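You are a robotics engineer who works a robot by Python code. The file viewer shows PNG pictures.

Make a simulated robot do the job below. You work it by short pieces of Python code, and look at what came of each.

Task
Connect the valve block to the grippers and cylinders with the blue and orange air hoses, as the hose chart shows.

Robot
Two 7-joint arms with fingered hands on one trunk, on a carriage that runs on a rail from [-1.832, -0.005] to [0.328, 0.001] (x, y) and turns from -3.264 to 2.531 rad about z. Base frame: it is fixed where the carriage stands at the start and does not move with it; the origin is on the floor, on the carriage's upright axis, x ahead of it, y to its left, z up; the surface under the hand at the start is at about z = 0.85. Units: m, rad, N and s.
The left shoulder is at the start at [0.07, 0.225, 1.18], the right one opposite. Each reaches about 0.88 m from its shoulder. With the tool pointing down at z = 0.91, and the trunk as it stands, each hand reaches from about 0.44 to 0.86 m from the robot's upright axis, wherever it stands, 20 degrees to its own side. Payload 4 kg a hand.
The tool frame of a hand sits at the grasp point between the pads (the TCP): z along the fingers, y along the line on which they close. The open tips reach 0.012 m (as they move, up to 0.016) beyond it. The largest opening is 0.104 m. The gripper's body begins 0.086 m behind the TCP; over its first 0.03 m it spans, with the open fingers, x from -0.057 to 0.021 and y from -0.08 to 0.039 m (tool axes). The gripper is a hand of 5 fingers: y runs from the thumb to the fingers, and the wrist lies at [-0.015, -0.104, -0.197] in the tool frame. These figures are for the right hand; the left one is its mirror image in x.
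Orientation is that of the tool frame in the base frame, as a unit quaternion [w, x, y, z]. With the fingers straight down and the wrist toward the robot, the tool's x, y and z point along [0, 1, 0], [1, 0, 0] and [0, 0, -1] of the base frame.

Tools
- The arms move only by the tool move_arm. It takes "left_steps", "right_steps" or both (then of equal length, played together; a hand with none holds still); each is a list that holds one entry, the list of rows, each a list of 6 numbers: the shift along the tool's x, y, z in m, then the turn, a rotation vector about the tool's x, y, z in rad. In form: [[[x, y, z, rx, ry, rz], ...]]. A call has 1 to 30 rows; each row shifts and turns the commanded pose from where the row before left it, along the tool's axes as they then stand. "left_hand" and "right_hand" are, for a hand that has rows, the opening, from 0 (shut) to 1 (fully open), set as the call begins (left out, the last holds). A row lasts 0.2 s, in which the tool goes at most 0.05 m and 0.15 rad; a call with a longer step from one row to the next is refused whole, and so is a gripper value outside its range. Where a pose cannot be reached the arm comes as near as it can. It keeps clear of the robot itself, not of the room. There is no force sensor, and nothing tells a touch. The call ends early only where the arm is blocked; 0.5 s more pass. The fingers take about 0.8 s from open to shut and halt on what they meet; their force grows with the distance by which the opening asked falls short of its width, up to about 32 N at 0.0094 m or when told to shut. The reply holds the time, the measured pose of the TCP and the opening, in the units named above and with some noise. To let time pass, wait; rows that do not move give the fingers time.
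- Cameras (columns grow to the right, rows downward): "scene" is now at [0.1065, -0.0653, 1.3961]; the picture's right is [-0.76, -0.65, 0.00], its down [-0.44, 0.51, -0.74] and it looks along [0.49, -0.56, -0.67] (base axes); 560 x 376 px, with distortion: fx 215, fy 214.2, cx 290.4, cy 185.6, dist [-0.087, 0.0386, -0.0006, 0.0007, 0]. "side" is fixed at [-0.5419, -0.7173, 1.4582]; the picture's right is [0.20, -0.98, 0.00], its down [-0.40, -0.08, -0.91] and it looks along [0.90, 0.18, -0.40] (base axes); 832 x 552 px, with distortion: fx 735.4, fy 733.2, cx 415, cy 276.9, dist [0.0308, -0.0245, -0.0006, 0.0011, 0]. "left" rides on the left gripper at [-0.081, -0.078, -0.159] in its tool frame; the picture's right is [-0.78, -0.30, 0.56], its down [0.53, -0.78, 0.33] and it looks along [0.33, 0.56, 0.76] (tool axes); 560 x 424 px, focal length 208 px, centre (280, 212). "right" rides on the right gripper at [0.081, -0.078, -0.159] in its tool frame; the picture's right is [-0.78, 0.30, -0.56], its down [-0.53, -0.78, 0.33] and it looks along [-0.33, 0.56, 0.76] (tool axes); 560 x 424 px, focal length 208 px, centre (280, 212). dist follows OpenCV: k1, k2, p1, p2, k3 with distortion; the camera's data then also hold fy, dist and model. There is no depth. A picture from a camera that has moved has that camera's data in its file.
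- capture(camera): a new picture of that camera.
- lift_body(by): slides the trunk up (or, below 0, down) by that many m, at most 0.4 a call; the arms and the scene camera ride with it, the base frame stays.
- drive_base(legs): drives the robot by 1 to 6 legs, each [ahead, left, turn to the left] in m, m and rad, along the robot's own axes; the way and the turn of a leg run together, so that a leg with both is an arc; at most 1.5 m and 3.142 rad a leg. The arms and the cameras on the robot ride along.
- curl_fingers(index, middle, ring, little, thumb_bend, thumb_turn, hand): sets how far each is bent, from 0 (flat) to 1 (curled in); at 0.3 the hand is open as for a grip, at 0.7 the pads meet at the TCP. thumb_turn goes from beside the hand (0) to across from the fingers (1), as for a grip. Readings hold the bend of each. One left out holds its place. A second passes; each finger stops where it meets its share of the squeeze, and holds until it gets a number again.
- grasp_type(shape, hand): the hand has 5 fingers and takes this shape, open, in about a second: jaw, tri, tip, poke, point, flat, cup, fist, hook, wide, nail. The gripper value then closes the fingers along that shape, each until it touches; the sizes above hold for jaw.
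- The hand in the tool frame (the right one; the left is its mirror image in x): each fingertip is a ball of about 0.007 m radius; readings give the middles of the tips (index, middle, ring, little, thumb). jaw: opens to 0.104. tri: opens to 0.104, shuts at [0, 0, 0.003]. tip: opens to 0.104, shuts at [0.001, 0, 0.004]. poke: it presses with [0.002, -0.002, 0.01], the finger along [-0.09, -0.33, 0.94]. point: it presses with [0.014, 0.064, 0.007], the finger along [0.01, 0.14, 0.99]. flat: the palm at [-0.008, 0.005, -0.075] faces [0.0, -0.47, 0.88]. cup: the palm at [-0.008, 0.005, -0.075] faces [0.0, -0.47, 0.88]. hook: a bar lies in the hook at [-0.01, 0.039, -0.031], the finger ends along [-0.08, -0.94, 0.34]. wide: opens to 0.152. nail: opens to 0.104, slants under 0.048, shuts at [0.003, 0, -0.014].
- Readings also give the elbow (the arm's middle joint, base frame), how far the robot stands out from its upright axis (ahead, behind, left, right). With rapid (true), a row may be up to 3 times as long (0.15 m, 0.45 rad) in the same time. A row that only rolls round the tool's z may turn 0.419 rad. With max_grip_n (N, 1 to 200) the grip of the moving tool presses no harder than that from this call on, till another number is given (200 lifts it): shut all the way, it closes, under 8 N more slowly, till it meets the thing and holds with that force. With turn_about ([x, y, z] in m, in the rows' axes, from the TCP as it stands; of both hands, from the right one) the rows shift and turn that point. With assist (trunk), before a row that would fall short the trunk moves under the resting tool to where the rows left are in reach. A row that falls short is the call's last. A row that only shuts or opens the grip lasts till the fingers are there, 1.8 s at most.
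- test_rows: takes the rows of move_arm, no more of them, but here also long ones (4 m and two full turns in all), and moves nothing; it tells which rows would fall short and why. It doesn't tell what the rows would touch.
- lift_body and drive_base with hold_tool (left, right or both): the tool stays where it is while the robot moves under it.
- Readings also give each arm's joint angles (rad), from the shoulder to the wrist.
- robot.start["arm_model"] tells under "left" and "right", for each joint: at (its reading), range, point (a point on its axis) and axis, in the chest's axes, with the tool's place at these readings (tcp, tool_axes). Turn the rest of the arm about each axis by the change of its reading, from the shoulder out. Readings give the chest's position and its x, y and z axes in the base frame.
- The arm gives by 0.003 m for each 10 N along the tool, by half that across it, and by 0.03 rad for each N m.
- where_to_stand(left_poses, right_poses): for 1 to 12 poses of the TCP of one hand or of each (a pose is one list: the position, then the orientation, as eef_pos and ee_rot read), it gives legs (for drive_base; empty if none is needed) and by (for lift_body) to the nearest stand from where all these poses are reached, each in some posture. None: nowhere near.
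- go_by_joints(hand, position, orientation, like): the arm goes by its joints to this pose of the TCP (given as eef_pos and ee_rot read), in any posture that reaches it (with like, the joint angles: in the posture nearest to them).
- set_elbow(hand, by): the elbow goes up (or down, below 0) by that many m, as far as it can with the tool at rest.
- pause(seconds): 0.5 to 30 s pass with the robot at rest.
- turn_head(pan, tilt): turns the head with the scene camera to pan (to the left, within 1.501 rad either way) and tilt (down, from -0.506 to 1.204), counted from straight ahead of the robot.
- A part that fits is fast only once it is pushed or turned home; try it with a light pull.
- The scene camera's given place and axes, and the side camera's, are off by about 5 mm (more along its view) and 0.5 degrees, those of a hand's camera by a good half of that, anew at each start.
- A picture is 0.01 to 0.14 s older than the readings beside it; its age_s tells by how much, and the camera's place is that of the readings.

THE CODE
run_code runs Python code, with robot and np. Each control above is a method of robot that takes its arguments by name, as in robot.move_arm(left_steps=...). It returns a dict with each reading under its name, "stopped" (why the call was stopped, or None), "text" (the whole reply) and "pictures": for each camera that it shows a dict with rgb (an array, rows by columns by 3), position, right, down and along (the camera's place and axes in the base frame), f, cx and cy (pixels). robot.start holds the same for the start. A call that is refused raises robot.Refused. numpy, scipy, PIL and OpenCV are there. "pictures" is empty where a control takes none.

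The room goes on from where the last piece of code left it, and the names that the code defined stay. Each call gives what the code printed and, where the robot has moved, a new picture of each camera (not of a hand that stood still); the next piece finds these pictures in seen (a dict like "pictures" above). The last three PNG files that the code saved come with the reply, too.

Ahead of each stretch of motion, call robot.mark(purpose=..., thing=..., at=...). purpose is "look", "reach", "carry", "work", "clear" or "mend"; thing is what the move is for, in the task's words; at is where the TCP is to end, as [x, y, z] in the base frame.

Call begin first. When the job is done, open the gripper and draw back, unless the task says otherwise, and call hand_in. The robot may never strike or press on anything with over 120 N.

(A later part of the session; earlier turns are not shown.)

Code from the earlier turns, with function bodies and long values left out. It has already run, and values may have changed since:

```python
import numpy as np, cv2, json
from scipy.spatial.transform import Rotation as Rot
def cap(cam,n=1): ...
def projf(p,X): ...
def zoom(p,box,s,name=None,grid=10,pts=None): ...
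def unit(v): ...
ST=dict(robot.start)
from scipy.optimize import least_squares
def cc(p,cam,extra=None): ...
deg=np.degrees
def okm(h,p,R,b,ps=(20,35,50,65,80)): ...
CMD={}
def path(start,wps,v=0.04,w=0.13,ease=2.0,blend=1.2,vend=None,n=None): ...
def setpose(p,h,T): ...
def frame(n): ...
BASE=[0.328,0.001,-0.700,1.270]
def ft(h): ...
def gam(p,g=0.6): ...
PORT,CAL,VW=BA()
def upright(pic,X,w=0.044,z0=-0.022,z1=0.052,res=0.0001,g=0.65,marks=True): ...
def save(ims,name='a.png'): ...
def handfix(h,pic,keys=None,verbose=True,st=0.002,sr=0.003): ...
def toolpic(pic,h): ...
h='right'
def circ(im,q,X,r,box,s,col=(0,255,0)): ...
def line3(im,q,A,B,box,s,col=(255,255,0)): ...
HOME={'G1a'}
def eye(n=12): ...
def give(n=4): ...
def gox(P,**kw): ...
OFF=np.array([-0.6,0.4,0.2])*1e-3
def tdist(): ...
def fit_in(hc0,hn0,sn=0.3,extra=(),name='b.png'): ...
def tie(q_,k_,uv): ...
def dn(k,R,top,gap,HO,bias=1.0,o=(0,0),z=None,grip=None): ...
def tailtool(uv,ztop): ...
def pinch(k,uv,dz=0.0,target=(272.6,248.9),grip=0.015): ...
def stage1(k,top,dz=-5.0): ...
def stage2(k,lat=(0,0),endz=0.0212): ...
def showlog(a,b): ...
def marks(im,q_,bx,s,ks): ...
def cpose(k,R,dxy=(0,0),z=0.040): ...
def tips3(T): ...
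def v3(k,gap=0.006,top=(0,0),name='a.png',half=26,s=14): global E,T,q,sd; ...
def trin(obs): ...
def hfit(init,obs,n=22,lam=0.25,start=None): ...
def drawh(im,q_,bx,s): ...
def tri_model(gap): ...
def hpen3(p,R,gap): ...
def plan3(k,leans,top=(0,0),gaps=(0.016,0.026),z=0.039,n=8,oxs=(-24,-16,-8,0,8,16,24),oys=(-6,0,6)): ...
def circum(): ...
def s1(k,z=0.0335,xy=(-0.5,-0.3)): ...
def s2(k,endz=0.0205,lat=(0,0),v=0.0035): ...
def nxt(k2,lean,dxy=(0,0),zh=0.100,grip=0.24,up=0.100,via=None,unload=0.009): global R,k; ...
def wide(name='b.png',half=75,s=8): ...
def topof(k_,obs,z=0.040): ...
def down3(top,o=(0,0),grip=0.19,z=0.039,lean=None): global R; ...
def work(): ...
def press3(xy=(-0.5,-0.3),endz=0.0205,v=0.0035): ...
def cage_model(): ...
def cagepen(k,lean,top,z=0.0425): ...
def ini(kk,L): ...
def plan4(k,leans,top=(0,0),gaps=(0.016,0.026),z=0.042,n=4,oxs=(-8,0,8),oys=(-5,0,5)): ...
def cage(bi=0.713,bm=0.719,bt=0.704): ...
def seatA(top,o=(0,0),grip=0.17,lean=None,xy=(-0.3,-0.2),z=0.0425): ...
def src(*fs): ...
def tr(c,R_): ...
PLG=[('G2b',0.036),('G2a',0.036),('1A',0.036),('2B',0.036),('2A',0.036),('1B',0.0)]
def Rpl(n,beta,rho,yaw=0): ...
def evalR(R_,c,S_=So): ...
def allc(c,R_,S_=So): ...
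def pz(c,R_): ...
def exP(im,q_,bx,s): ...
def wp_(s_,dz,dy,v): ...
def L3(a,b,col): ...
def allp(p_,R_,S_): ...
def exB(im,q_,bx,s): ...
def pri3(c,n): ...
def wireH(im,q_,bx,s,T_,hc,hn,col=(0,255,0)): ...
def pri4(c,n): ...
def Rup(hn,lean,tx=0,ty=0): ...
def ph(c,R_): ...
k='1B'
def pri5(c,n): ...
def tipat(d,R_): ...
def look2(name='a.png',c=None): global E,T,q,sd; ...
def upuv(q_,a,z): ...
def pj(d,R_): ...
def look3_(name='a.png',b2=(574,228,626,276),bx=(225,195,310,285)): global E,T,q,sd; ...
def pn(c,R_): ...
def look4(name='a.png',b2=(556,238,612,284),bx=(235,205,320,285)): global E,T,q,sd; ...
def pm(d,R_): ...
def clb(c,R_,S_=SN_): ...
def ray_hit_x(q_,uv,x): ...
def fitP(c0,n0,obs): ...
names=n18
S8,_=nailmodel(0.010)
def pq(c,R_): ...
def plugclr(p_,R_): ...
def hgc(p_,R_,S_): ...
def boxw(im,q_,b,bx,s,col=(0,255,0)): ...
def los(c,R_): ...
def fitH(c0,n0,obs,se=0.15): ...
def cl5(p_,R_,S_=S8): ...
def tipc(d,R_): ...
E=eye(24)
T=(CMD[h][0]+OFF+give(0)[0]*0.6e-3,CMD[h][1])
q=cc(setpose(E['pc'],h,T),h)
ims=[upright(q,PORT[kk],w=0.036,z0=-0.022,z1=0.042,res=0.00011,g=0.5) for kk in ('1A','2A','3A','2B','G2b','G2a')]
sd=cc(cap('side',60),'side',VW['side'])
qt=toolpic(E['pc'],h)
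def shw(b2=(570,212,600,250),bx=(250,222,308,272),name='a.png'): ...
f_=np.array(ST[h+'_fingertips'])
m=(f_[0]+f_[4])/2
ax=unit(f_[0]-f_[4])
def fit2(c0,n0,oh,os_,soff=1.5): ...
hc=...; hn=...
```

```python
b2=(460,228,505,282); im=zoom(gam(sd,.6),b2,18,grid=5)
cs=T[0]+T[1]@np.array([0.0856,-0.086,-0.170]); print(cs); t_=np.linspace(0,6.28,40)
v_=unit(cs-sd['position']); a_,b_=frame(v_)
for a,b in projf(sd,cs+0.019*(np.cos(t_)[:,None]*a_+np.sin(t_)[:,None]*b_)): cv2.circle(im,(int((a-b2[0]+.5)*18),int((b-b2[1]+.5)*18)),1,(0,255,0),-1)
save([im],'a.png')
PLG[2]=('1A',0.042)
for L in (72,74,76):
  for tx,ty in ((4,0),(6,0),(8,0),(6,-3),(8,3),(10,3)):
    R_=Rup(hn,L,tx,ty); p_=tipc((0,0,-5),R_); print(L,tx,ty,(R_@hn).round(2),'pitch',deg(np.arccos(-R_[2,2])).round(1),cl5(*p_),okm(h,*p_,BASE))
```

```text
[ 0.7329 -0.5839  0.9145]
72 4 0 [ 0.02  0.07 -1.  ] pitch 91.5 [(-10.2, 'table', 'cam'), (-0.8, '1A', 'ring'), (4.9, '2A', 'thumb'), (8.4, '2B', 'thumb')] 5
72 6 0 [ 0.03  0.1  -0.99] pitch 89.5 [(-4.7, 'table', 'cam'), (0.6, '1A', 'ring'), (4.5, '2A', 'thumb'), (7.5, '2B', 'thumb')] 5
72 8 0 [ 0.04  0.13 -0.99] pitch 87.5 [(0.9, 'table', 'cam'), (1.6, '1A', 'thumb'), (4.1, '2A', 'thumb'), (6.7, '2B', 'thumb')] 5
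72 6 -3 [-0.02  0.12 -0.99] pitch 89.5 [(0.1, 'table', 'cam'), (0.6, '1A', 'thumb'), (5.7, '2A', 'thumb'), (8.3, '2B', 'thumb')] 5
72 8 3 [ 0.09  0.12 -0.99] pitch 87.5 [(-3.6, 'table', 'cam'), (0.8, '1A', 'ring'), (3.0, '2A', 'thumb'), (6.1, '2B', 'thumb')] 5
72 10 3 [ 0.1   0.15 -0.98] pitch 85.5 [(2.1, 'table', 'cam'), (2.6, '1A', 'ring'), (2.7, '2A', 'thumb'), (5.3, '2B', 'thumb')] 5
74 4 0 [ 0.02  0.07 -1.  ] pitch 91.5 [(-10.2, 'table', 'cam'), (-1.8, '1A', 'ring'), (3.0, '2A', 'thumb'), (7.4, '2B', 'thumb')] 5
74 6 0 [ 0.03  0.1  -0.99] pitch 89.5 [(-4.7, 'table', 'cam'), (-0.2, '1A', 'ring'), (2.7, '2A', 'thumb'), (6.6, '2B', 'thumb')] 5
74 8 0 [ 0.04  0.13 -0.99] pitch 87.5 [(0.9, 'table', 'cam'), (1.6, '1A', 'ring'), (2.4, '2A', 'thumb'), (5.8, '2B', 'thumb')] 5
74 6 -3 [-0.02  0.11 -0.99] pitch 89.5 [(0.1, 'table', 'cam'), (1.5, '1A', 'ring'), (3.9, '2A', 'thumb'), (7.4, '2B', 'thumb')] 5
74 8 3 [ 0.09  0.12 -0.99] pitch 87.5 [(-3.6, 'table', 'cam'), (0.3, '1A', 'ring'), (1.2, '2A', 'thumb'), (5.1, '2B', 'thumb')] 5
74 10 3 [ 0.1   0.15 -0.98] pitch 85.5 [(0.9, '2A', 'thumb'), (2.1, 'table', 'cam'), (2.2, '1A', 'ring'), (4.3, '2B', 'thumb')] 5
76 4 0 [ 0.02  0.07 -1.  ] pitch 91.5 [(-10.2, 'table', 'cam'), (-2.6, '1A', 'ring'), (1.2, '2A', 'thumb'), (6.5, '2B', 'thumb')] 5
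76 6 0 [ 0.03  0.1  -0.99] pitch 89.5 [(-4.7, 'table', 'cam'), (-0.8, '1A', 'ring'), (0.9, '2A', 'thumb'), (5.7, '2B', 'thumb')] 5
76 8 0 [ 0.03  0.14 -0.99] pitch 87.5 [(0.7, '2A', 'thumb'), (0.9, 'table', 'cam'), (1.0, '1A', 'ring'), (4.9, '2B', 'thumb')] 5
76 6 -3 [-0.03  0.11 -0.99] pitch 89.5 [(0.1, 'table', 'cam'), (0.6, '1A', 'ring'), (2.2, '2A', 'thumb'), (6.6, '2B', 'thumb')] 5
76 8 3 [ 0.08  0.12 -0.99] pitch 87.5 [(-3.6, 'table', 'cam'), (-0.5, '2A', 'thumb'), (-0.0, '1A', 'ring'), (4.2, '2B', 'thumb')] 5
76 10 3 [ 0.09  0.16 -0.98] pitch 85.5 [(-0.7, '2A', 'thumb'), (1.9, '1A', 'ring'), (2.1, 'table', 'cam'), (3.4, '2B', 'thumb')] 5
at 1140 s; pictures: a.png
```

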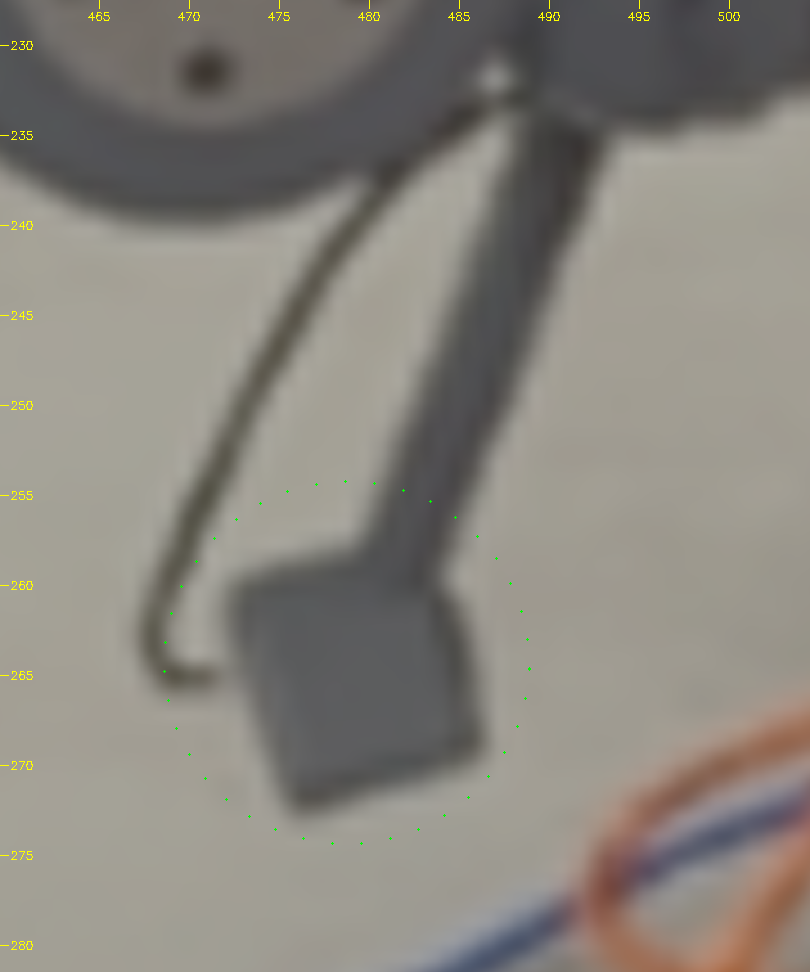

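```python
Rv=Rup(hn,73,10,0)
P=path(CMD[h],[tipc((0,0,25),Rv)],v=0.008,w=0.07,ease=1); print(len(P),cl5(*P[-1]))
gox(P); print(tdist()); ft(h)
look2(name='b.png'); qt=toolpic(E['pc'],h); shw(b2=(568,220,598,258))
```

```text
3 [(9.2, '1A', 'thumb'), (14.0, '2B', 'thumb'), (14.5, '2A', 'thumb'), (23.0, 'G2b', 'index')]
t=1141.3 right at [ 0.7568 -0.7787  0.9699] meas-cmd [ 0.1157 -0.9893  0.4578] [-0.31 -0.25  0.2 ] fk-cmd [ 0.3  0.3 -1.3] gap 0.0078 q [0.375, 0.244, 1.358, 1.499, -0.393, -0.339, -1.517] elbow [0.5925, -0.2729, 0.9481] chest z 1.2511
24.1
 tips idx [  3.   10.4 -13.3] mid [ -7.9  -2.6 -53.7] thumb [  3.4 -13.7 -14.3] bend [0.74, 0.97, 0.99, 1.0, 0.5, 1.0]
at 1141 s; pictures: scene, right, side, b.png, a.png
```

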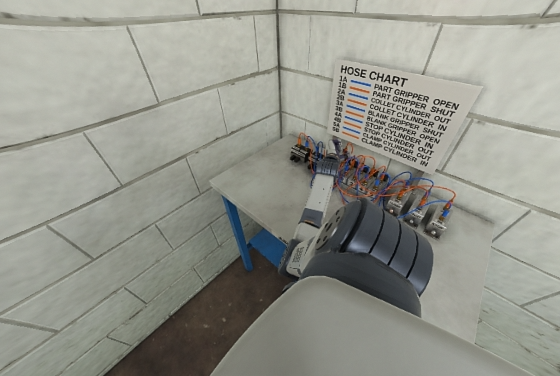

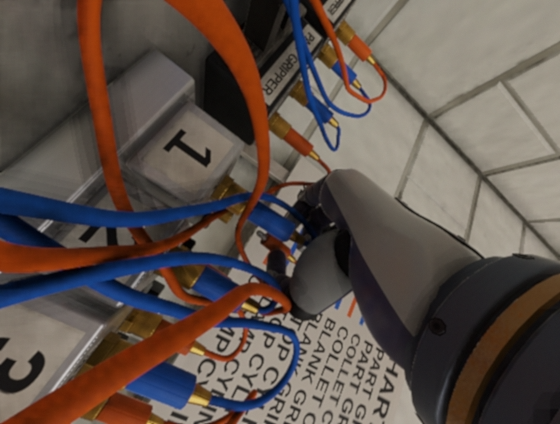

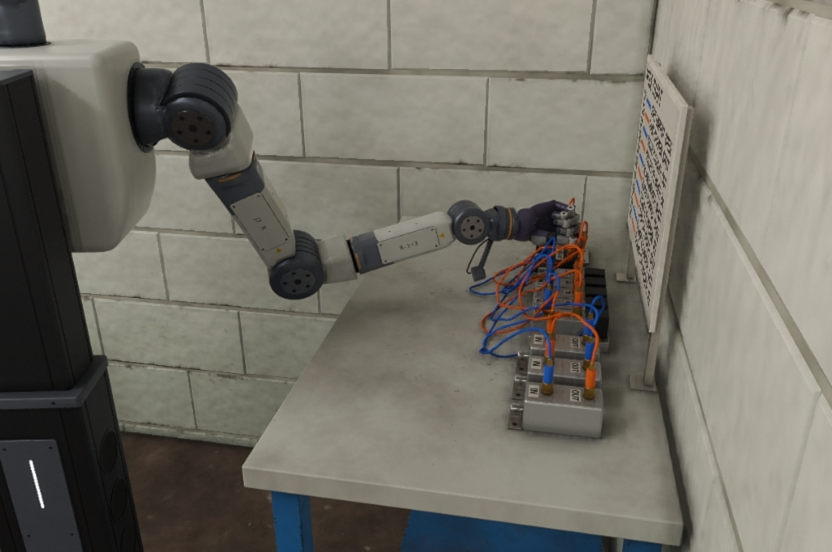

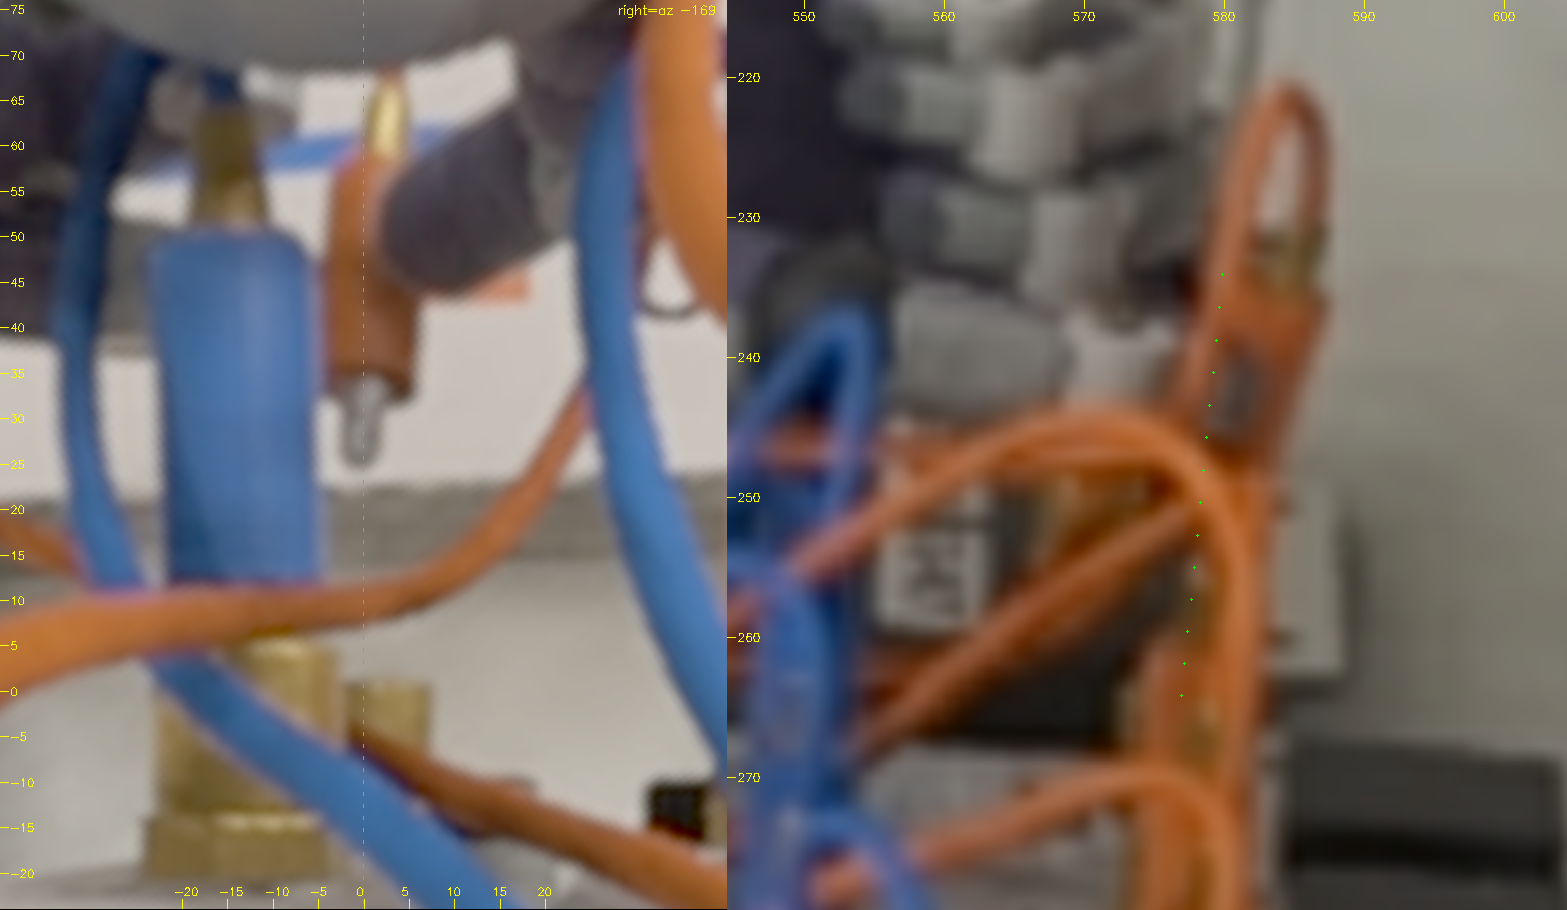

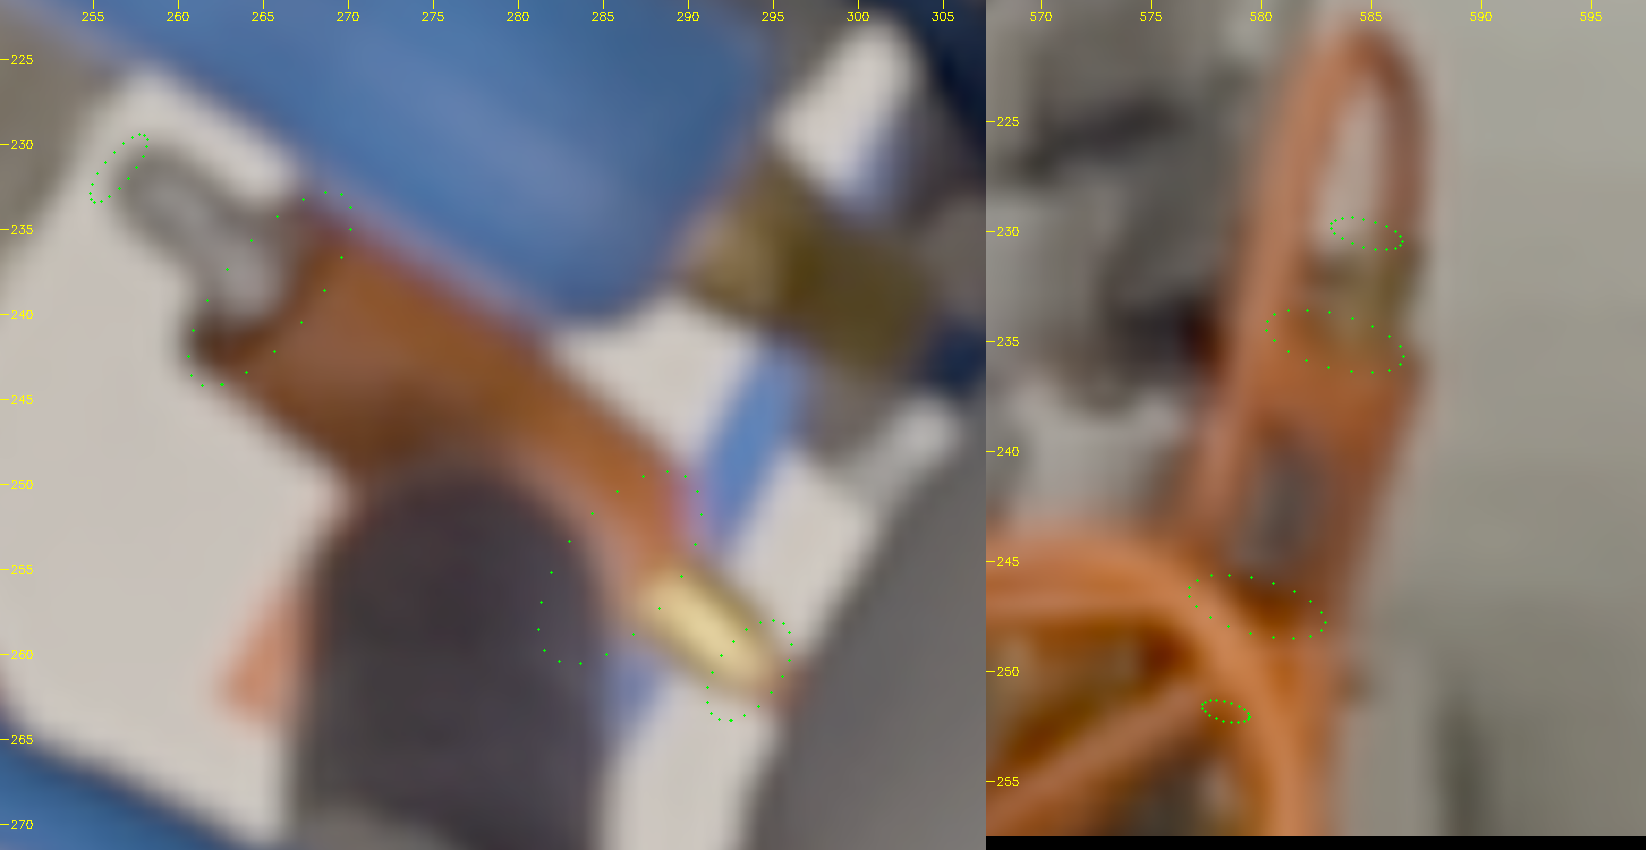

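```python
T0=(CMD[h][0]+OFF+give(0)[0]*0.5e-3,CMD[h][1])
try:
    T1,q1=handfix(h,setpose(E['pc'],h,T0),verbose=True); print('fix',((T1[0]-CMD[h][0]-OFF)*1e3).round(1),deg(Rot.from_matrix(T1[1]@T0[1].T).as_rotvec()).round(2))
except Exception as e: print(e)
hcE,hnE=fit_in(hc,hn,sn=0.1,extra=[(0.0200,np.array([258.6,233.0]),0.5)])
b2=(540,228,596,312); im=zoom(gam(sd,.7),b2,12,grid=5)
for kk in ('1B','2B','3B','4B','5B','1A','5A'):
    for z_,r_ in ((0.0265,0.006),(0.0365,0.003)): circ(im,sd,PORT[kk]+[0,0,z_+(0.005 if kk=='1A' else 0)],r_,b2,12,(0,255,0))
save([im,zoom(gam(sd,.7),b2,12,grid=5)],'a.png')
print(give(5))
```

```text
handfix [ 0.6 -0.6 -1.1] [-0.01  0.05 -0.02] [('G1a', [-0.6, -0.8]), ('G1b', [0.4, 0.8]), ('G2b', [-0.7, -0.7]), ('1B', [0.2, 0.1])]
fix [ 1.  -0.9 -1.4] [-0.01  0.05 -0.02]
 in hand mm [ 2.3 -2.5 -9.5] n [ 0.987  0.161 -0.028] a 91.6 tip [ 24.5   1.1 -10.1] fat [-0.34 -0.59] pts 41 4 rms 0.36
   elev -1.6 pinch along 1.2
(array([ 0.8066, -0.7476, -0.6119]), array([0.0909, 0.6417, 0.8697]))
at 1141 s; pictures: b.png, a.png
```

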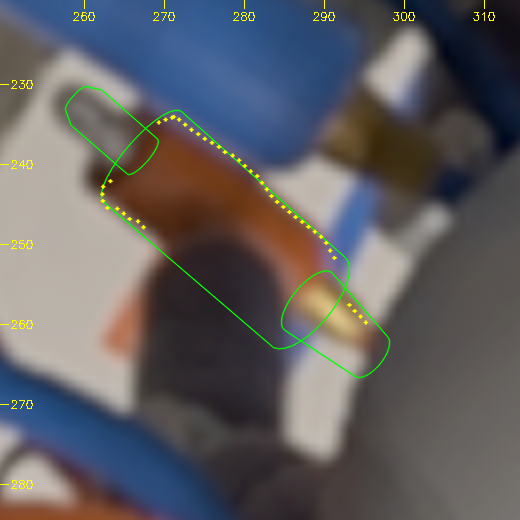

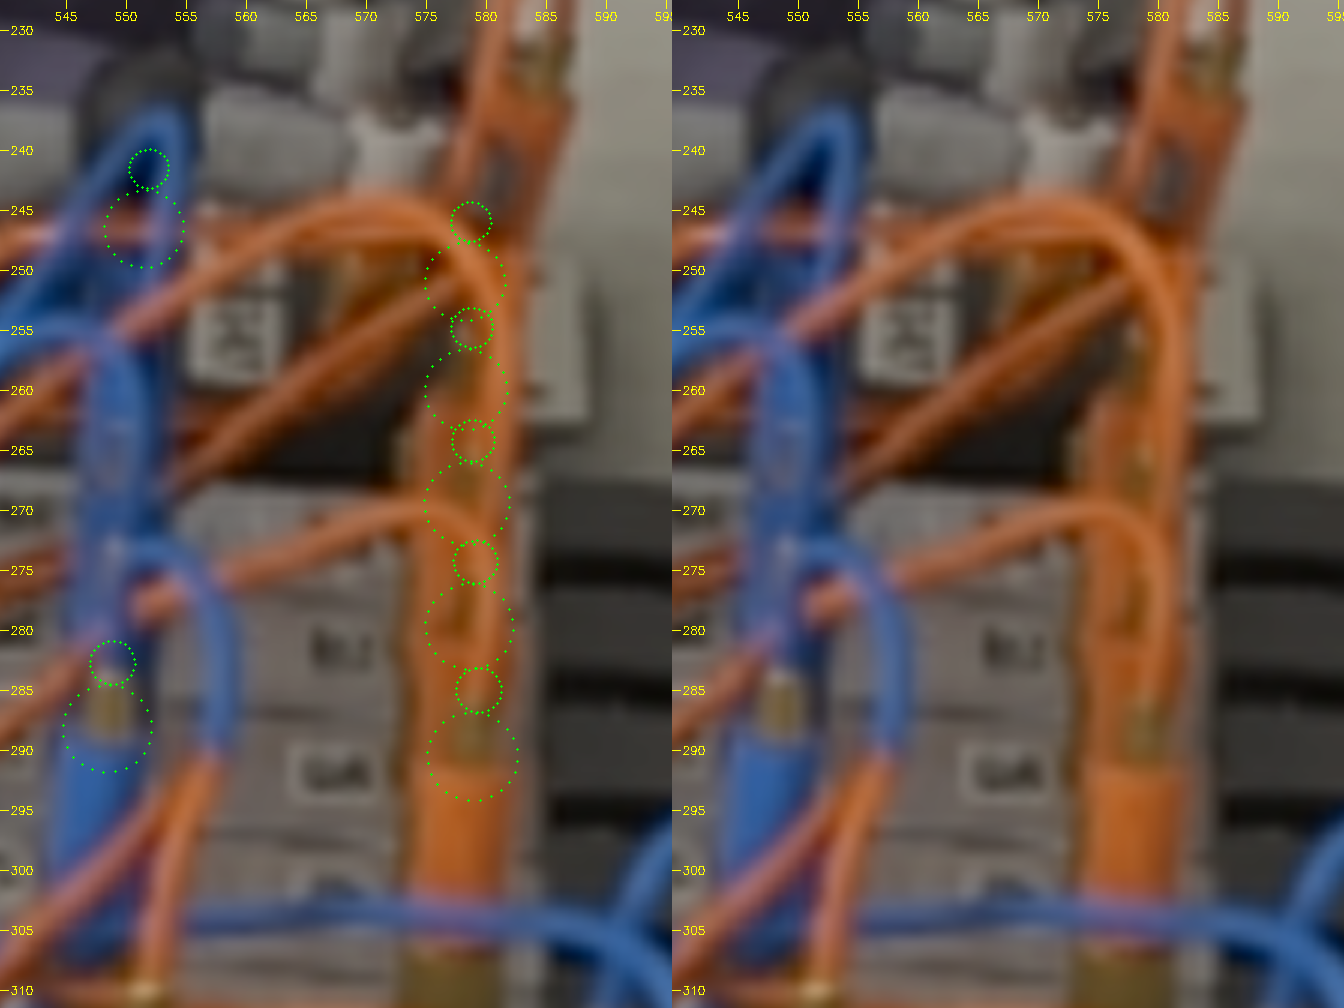

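```python
robot.mark(purpose='mend',thing='orange hose plug: put it into port 1B',at=[float(x) for x in tipc((-0.8,2.0,-4),Rv)[0]])
P=path(CMD[h],[tipc((-0.8,2.0,14),Rv)+(0.007,),tipc((-0.8,2.0,4.2),Rv)+(0.005,)],ease=1); print(len(P),cl5(*P[-1]))
gox(P); print(tdist()); ft(h)
look2(name='b.png'); qt=toolpic(E['pc'],h); shw(b2=(566,228,596,266))
```

```text
5 [(2.2, '2A', 'thumb'), (3.0, '1A', 'mid'), (6.0, '2B', 'thumb'), (15.8, 'table', 'cam')]
t=1142.8 right at [ 0.7544 -0.7758  0.9519] meas-cmd [-1.4843 -0.0893  3.2578] [ 0.45  0.23 -0.04] fk-cmd [-1.8 -1.   3.6] gap 0.0073 q [0.374, 0.234, 1.374, 1.471, -0.407, -0.309, -1.508] elbow [0.59, -0.2679, 0.9484] chest z 1.2505
23.5
 tips idx [  4.7  10.  -13.8] mid [ -9.4  -2.5 -57.3] thumb [  0.4 -13.1 -15.3] bend [0.74, 1.0, 1.0, 1.0, 0.5, 1.0]
at 1143 s; pictures: scene, right, side, b.png, a.png
```

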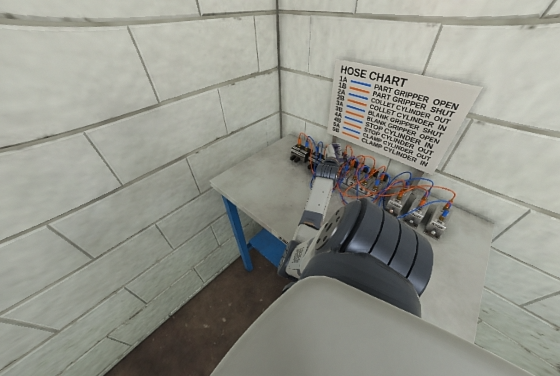

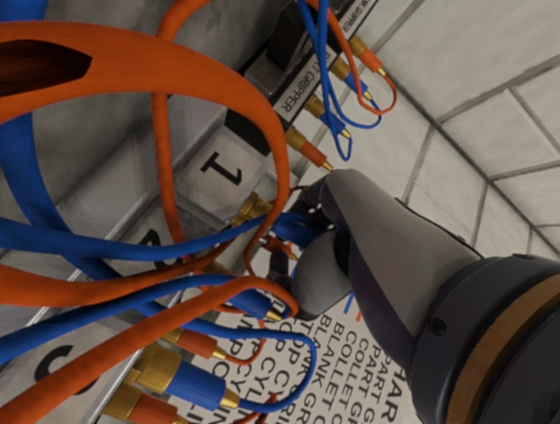

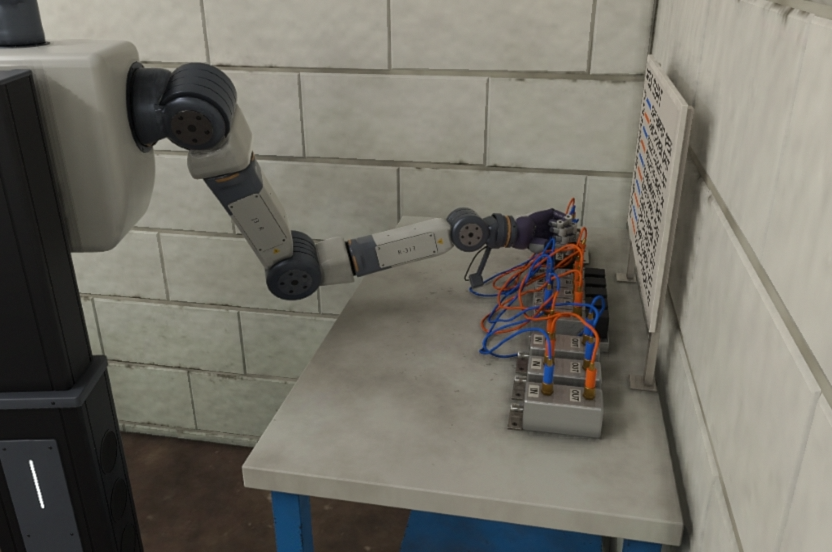

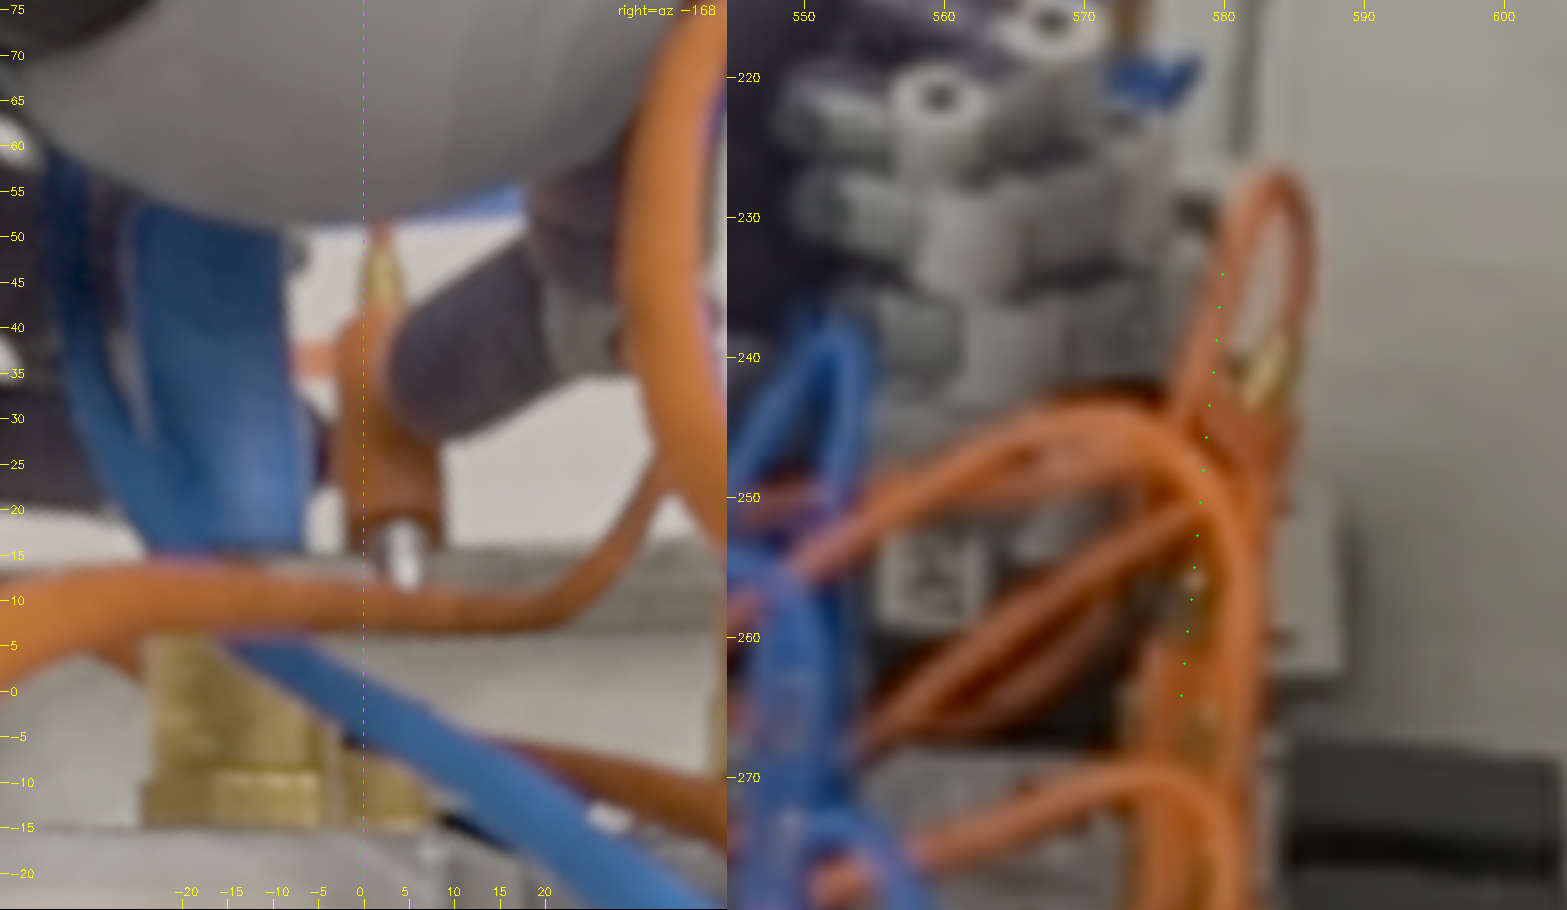

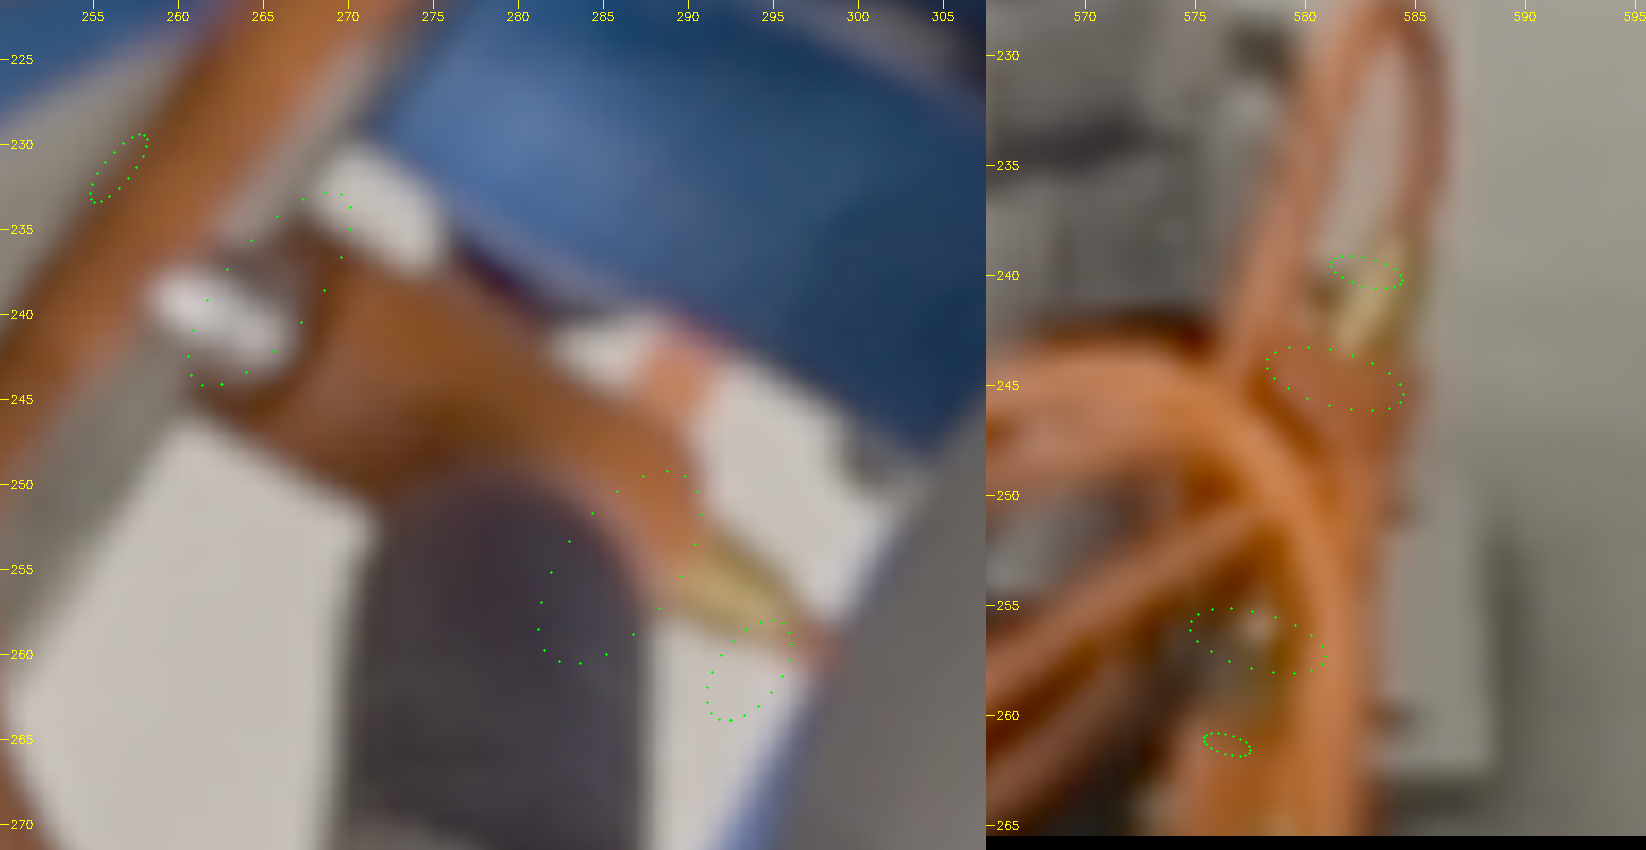

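```python
T0=(CMD[h][0]+OFF+give(0)[0]*0.8e-3,CMD[h][1]); 
try:
    T1,q1=handfix(h,setpose(E['pc'],h,T0),verbose=True); print('fix',((T1[0]-CMD[h][0]-OFF)*1e3).round(1),deg(Rot.from_matrix(T1[1]@T0[1].T).as_rotvec()).round(2))
except Exception as e: print(e); T1=T0; q1=q
X=S8[:,:3]@T1[1].T+T1[0]
for i in range(len(S8)):
    if names[i] in('thumb','mid','ring') or (names[i]=='palm' and X[i,2]-S8[i,3]<0.975):
        d={kk:((X[i]-PORT[kk])*1e3).round(0) for kk in ('1A','2A','2B')}; kk=min(d,key=lambda a:np.hypot(*d[a][:2])); 
        if np.hypot(*d[kk][:2])<S8[i,3]*1e3+22: print(names[i],'r',round(S8[i,3]*1e3,1),kk,d[kk])
i1=upright(q1,(PORT['1A']+PORT['2A'])/2,w=0.110,z0=-0.020,z1=0.070,res=0.0001,g=0.45)
b2=(505,205,595,275); i2=zoom(gam(sd,.6),b2,12,grid=10)
save([i1,i2],'a.png')
```

```text
handfix [ 1.  -0.7 -0.4] [-0.   -0.08 -0.04] [('G1b', [0.1, 0.2]), ('G2b', [-0.3, -0.5])]
fix [ 0.2 -1.4  2.2] [-0.   -0.08 -0.04]
thumb r 8.2 2B [26.  9. 34.]
thumb r 8.6 2B [21. 11. 35.]
thumb r 9.0 2B [17. 13. 35.]
thumb r 9.5 2B [18. 22. 36.]
thumb r 10.0 2A [ 19. -18.  37.]
thumb r 10.5 2A [20. -9. 38.]
thumb r 11.0 2A [20.  0. 39.]
thumb r 12.5 1A [-20.  10.  39.]
thumb r 14.0 1A [-16.  20.  40.]
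thumb r 15.5 1A [-13.  30.  41.]
mid r 7.0 1A [  8. -16.  45.]
mid r 7.2 1A [  9. -20.  45.]
mid r 7.5 1A [  9. -23.  45.]
mid r 7.8 1A [ 10. -26.  44.]
ring r 7.0 1A [  6. -12.  61.]
ring r 7.2 1A [  7. -15.  61.]
ring r 7.5 1A [  7. -18.  61.]
ring r 7.8 1A [  7. -22.  61.]
ring r 8.0 1A [  8. -25.  61.]
at 1143 s; pictures: none, as the robot has not moved
```

View /workdir/runs/start0/a.png

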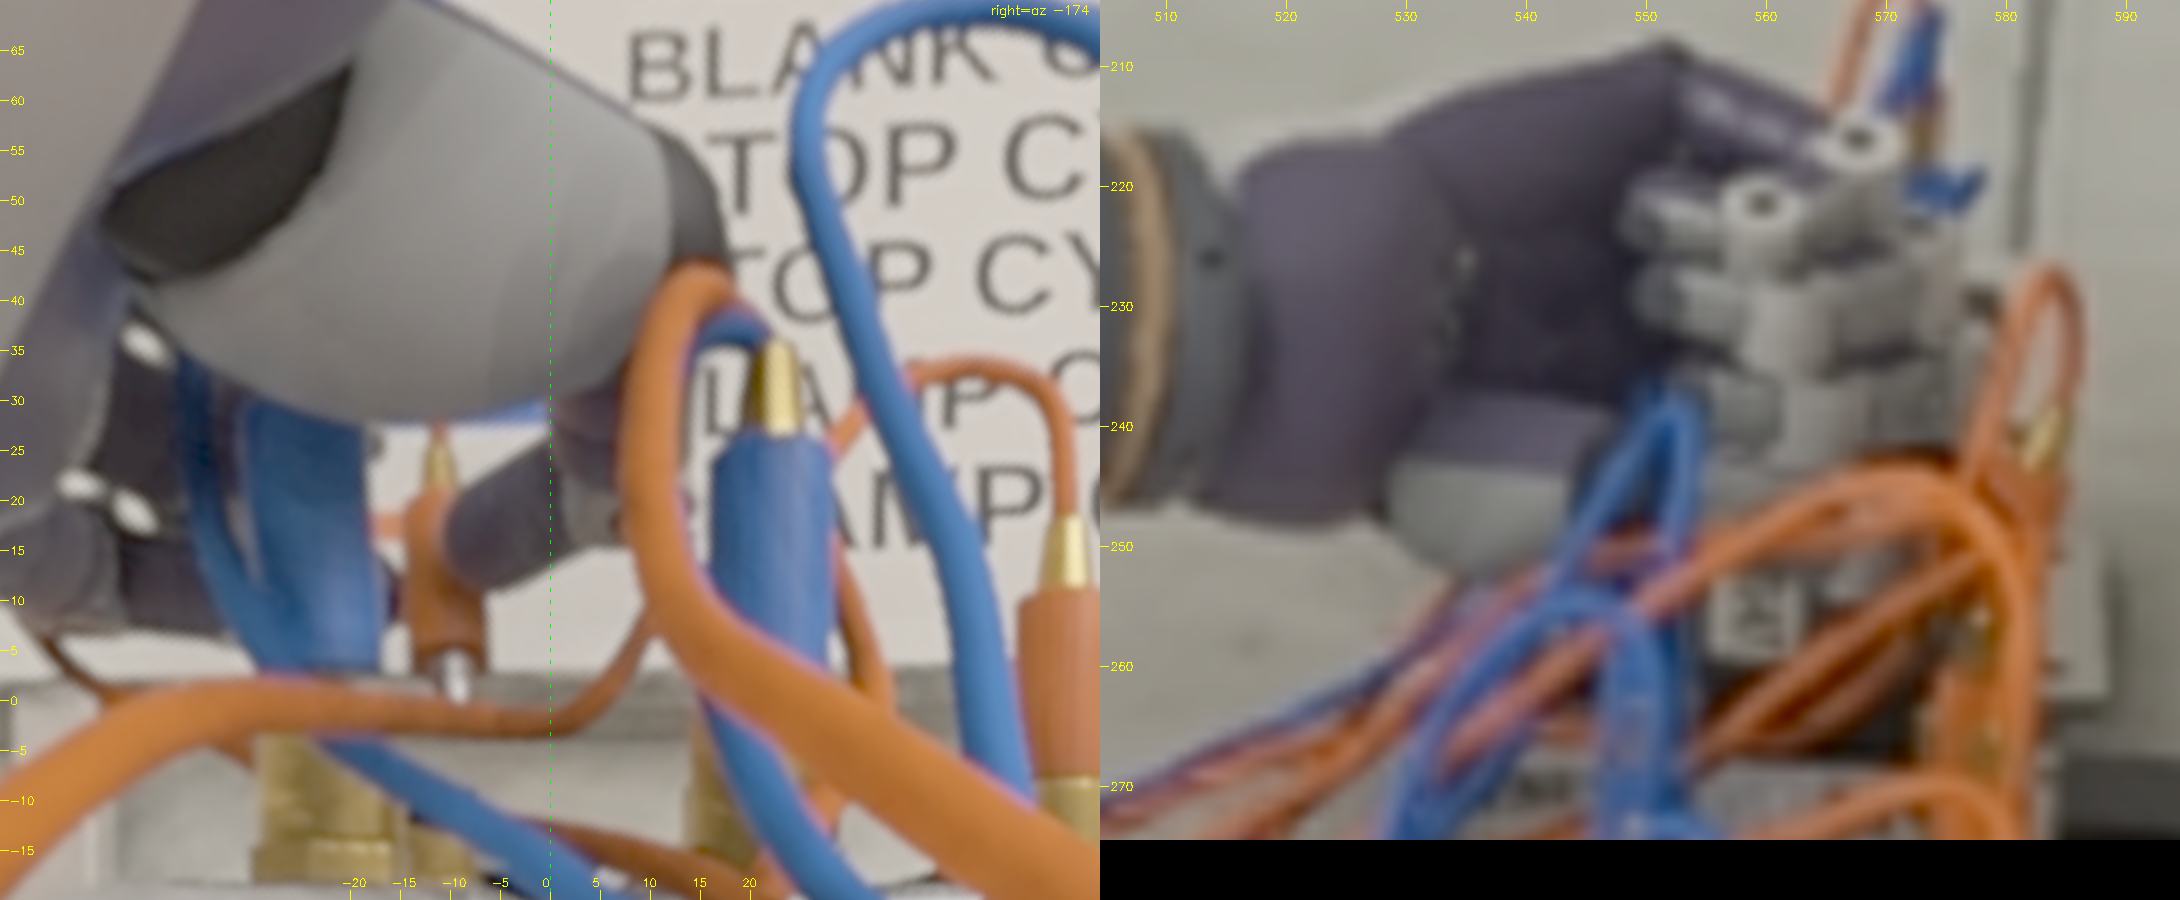

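```python
def lk(name='a.png'):
    global E,q,T,sd,qt
    E=eye(20); T0=(CMD[h][0]+OFF+give(0)[0]*0.8e-3,CMD[h][1])
    try: T,q=handfix(h,setpose(E['pc'],h,T0),verbose=True)
    except Exception as e: print(e); T=T0; q=cc(setpose(E['pc'],h,T),h)
    print(' fix',((T[0]-CMD[h][0]-OFF)*1e3).round(1),'give',give(0)[0].round(1),tdist()); ft(h)
    sd=cc(cap('side',50),'side',VW['side']); qt=toolpic(E['pc'],h)
    i1=upright(q,PORT[k],w=0.056,z0=-0.020,z1=0.056,res=0.00008,g=0.5); b2=(566,224,596,268); i2=zoom(gam(sd,.6),b2,21,grid=5); line3(i2,sd,PORT[k],PORT[k]+[0,0,0.06],b2,21,(0,255,0)); save([i1,i2],name)
CT=np.array([-0.8+2.8,2.0+0.6,1.2])
gox(path(CMD[h],[tipc(CT,Rv)],v=0.0025,ease=1),quiet=True)
lk()
```

```text
handfix [-0.1 -0.4 -1.3] [-0.01  0.03 -0.01] [('G1b', [-0.1, -0.0])]
 fix [-0.2 -1.5  1. ] give [-0.1 -1.3  2.9] 23.5
 tips idx [  4.7  10.  -13.8] mid [ -9.4  -2.5 -57.3] thumb [  0.4 -13.1 -15.3] bend [0.74, 1.0, 1.0, 1.0, 0.5, 1.0]
at 1144 s; pictures: scene, right, side, a.png
```

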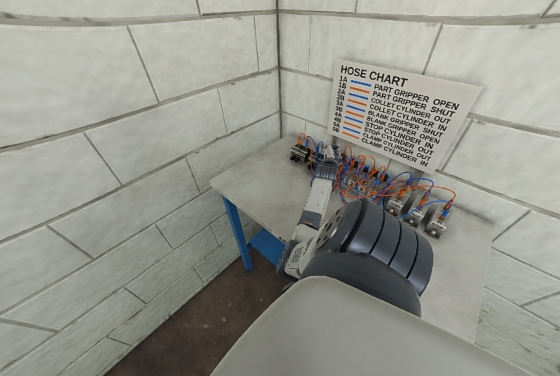

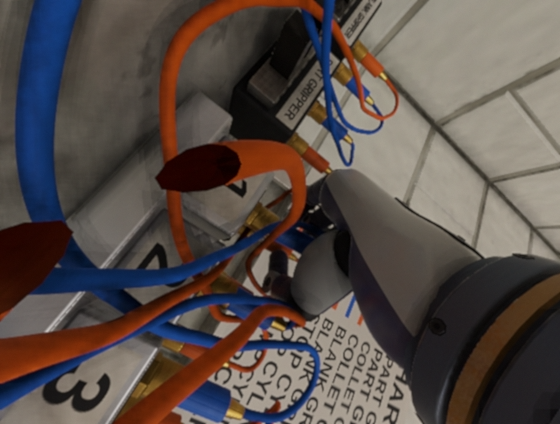

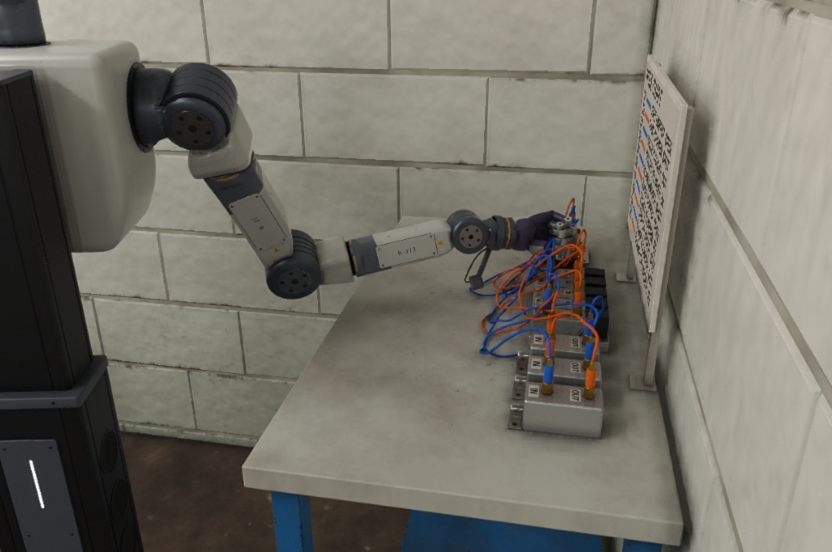

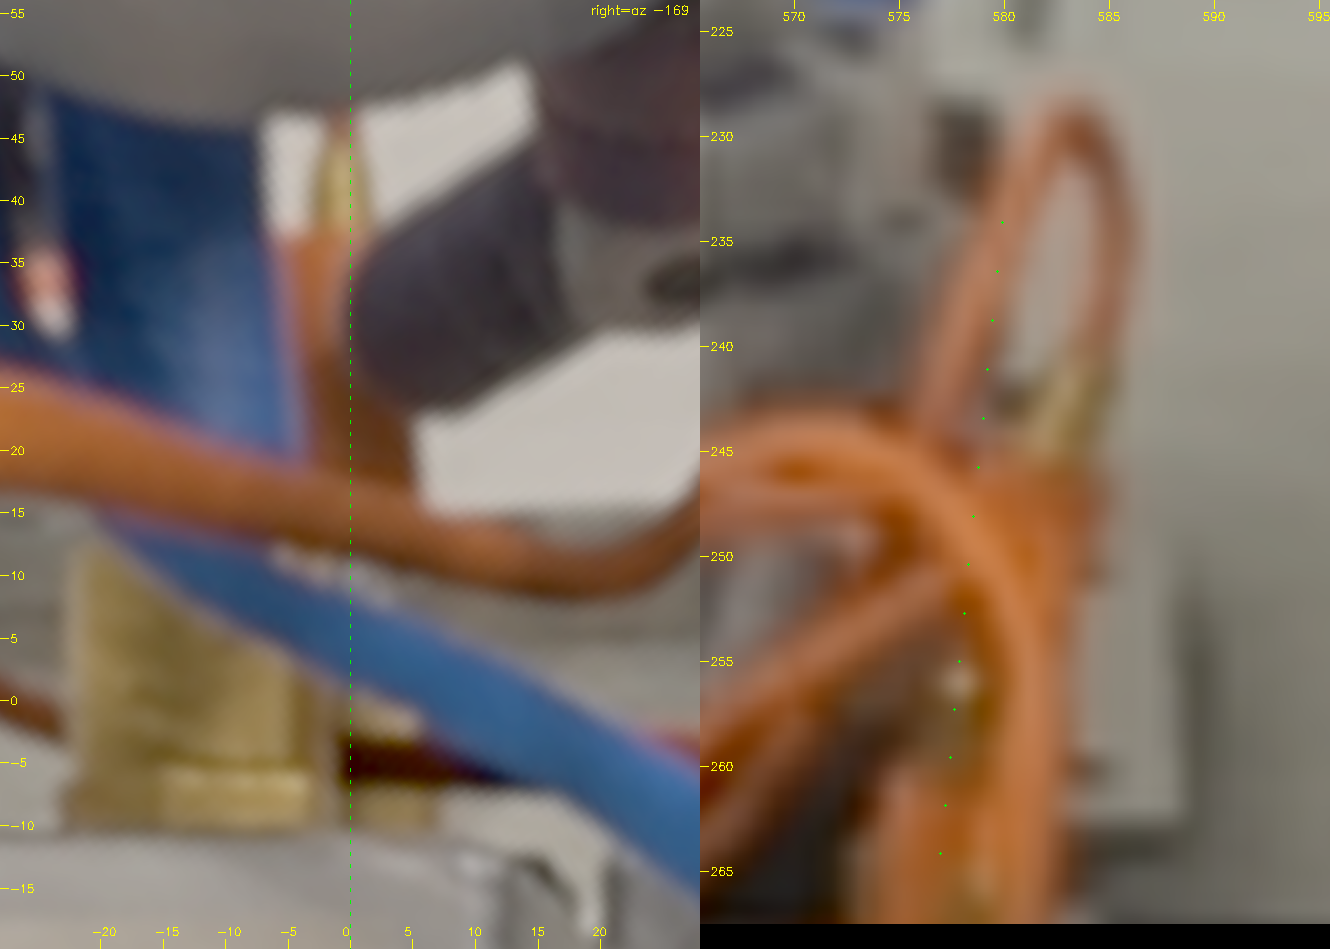

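```python
qt0=qt
C1=CT+[1.4,-1.2,-1.2]; C2=C1+[0,0,-5.3]
gox(path(CMD[h],[tipc(C1,Rv)+(0.002,),tipc(C2,Rv)+(0.002,)],ease=1),quiet=True); CT=C2
lk()
bx=(250,222,308,272); save([zoom(gam(qt0,.5),bx,15,grid=5),zoom(gam(qt,.5),bx,15,grid=5)],'b.png')
```

```text
handfix [ 0.1 -0.6  0.6] [-0.   -0.01 -0.03] [('G1b', [-0.1, 0.1]), ('G2a', [0.1, -0.1])]
 fix [ 0.6 -1.1  2.9] give [ 0.6 -0.6  2.8] 22.7
 tips idx [  4.7  10.  -13.8] mid [ -9.4  -2.5 -57.3] thumb [  2.3 -12.6 -14.4] bend [0.74, 1.0, 1.0, 1.0, 0.5, 1.0]
at 1146 s; pictures: scene, right, side, a.png, b.png
```

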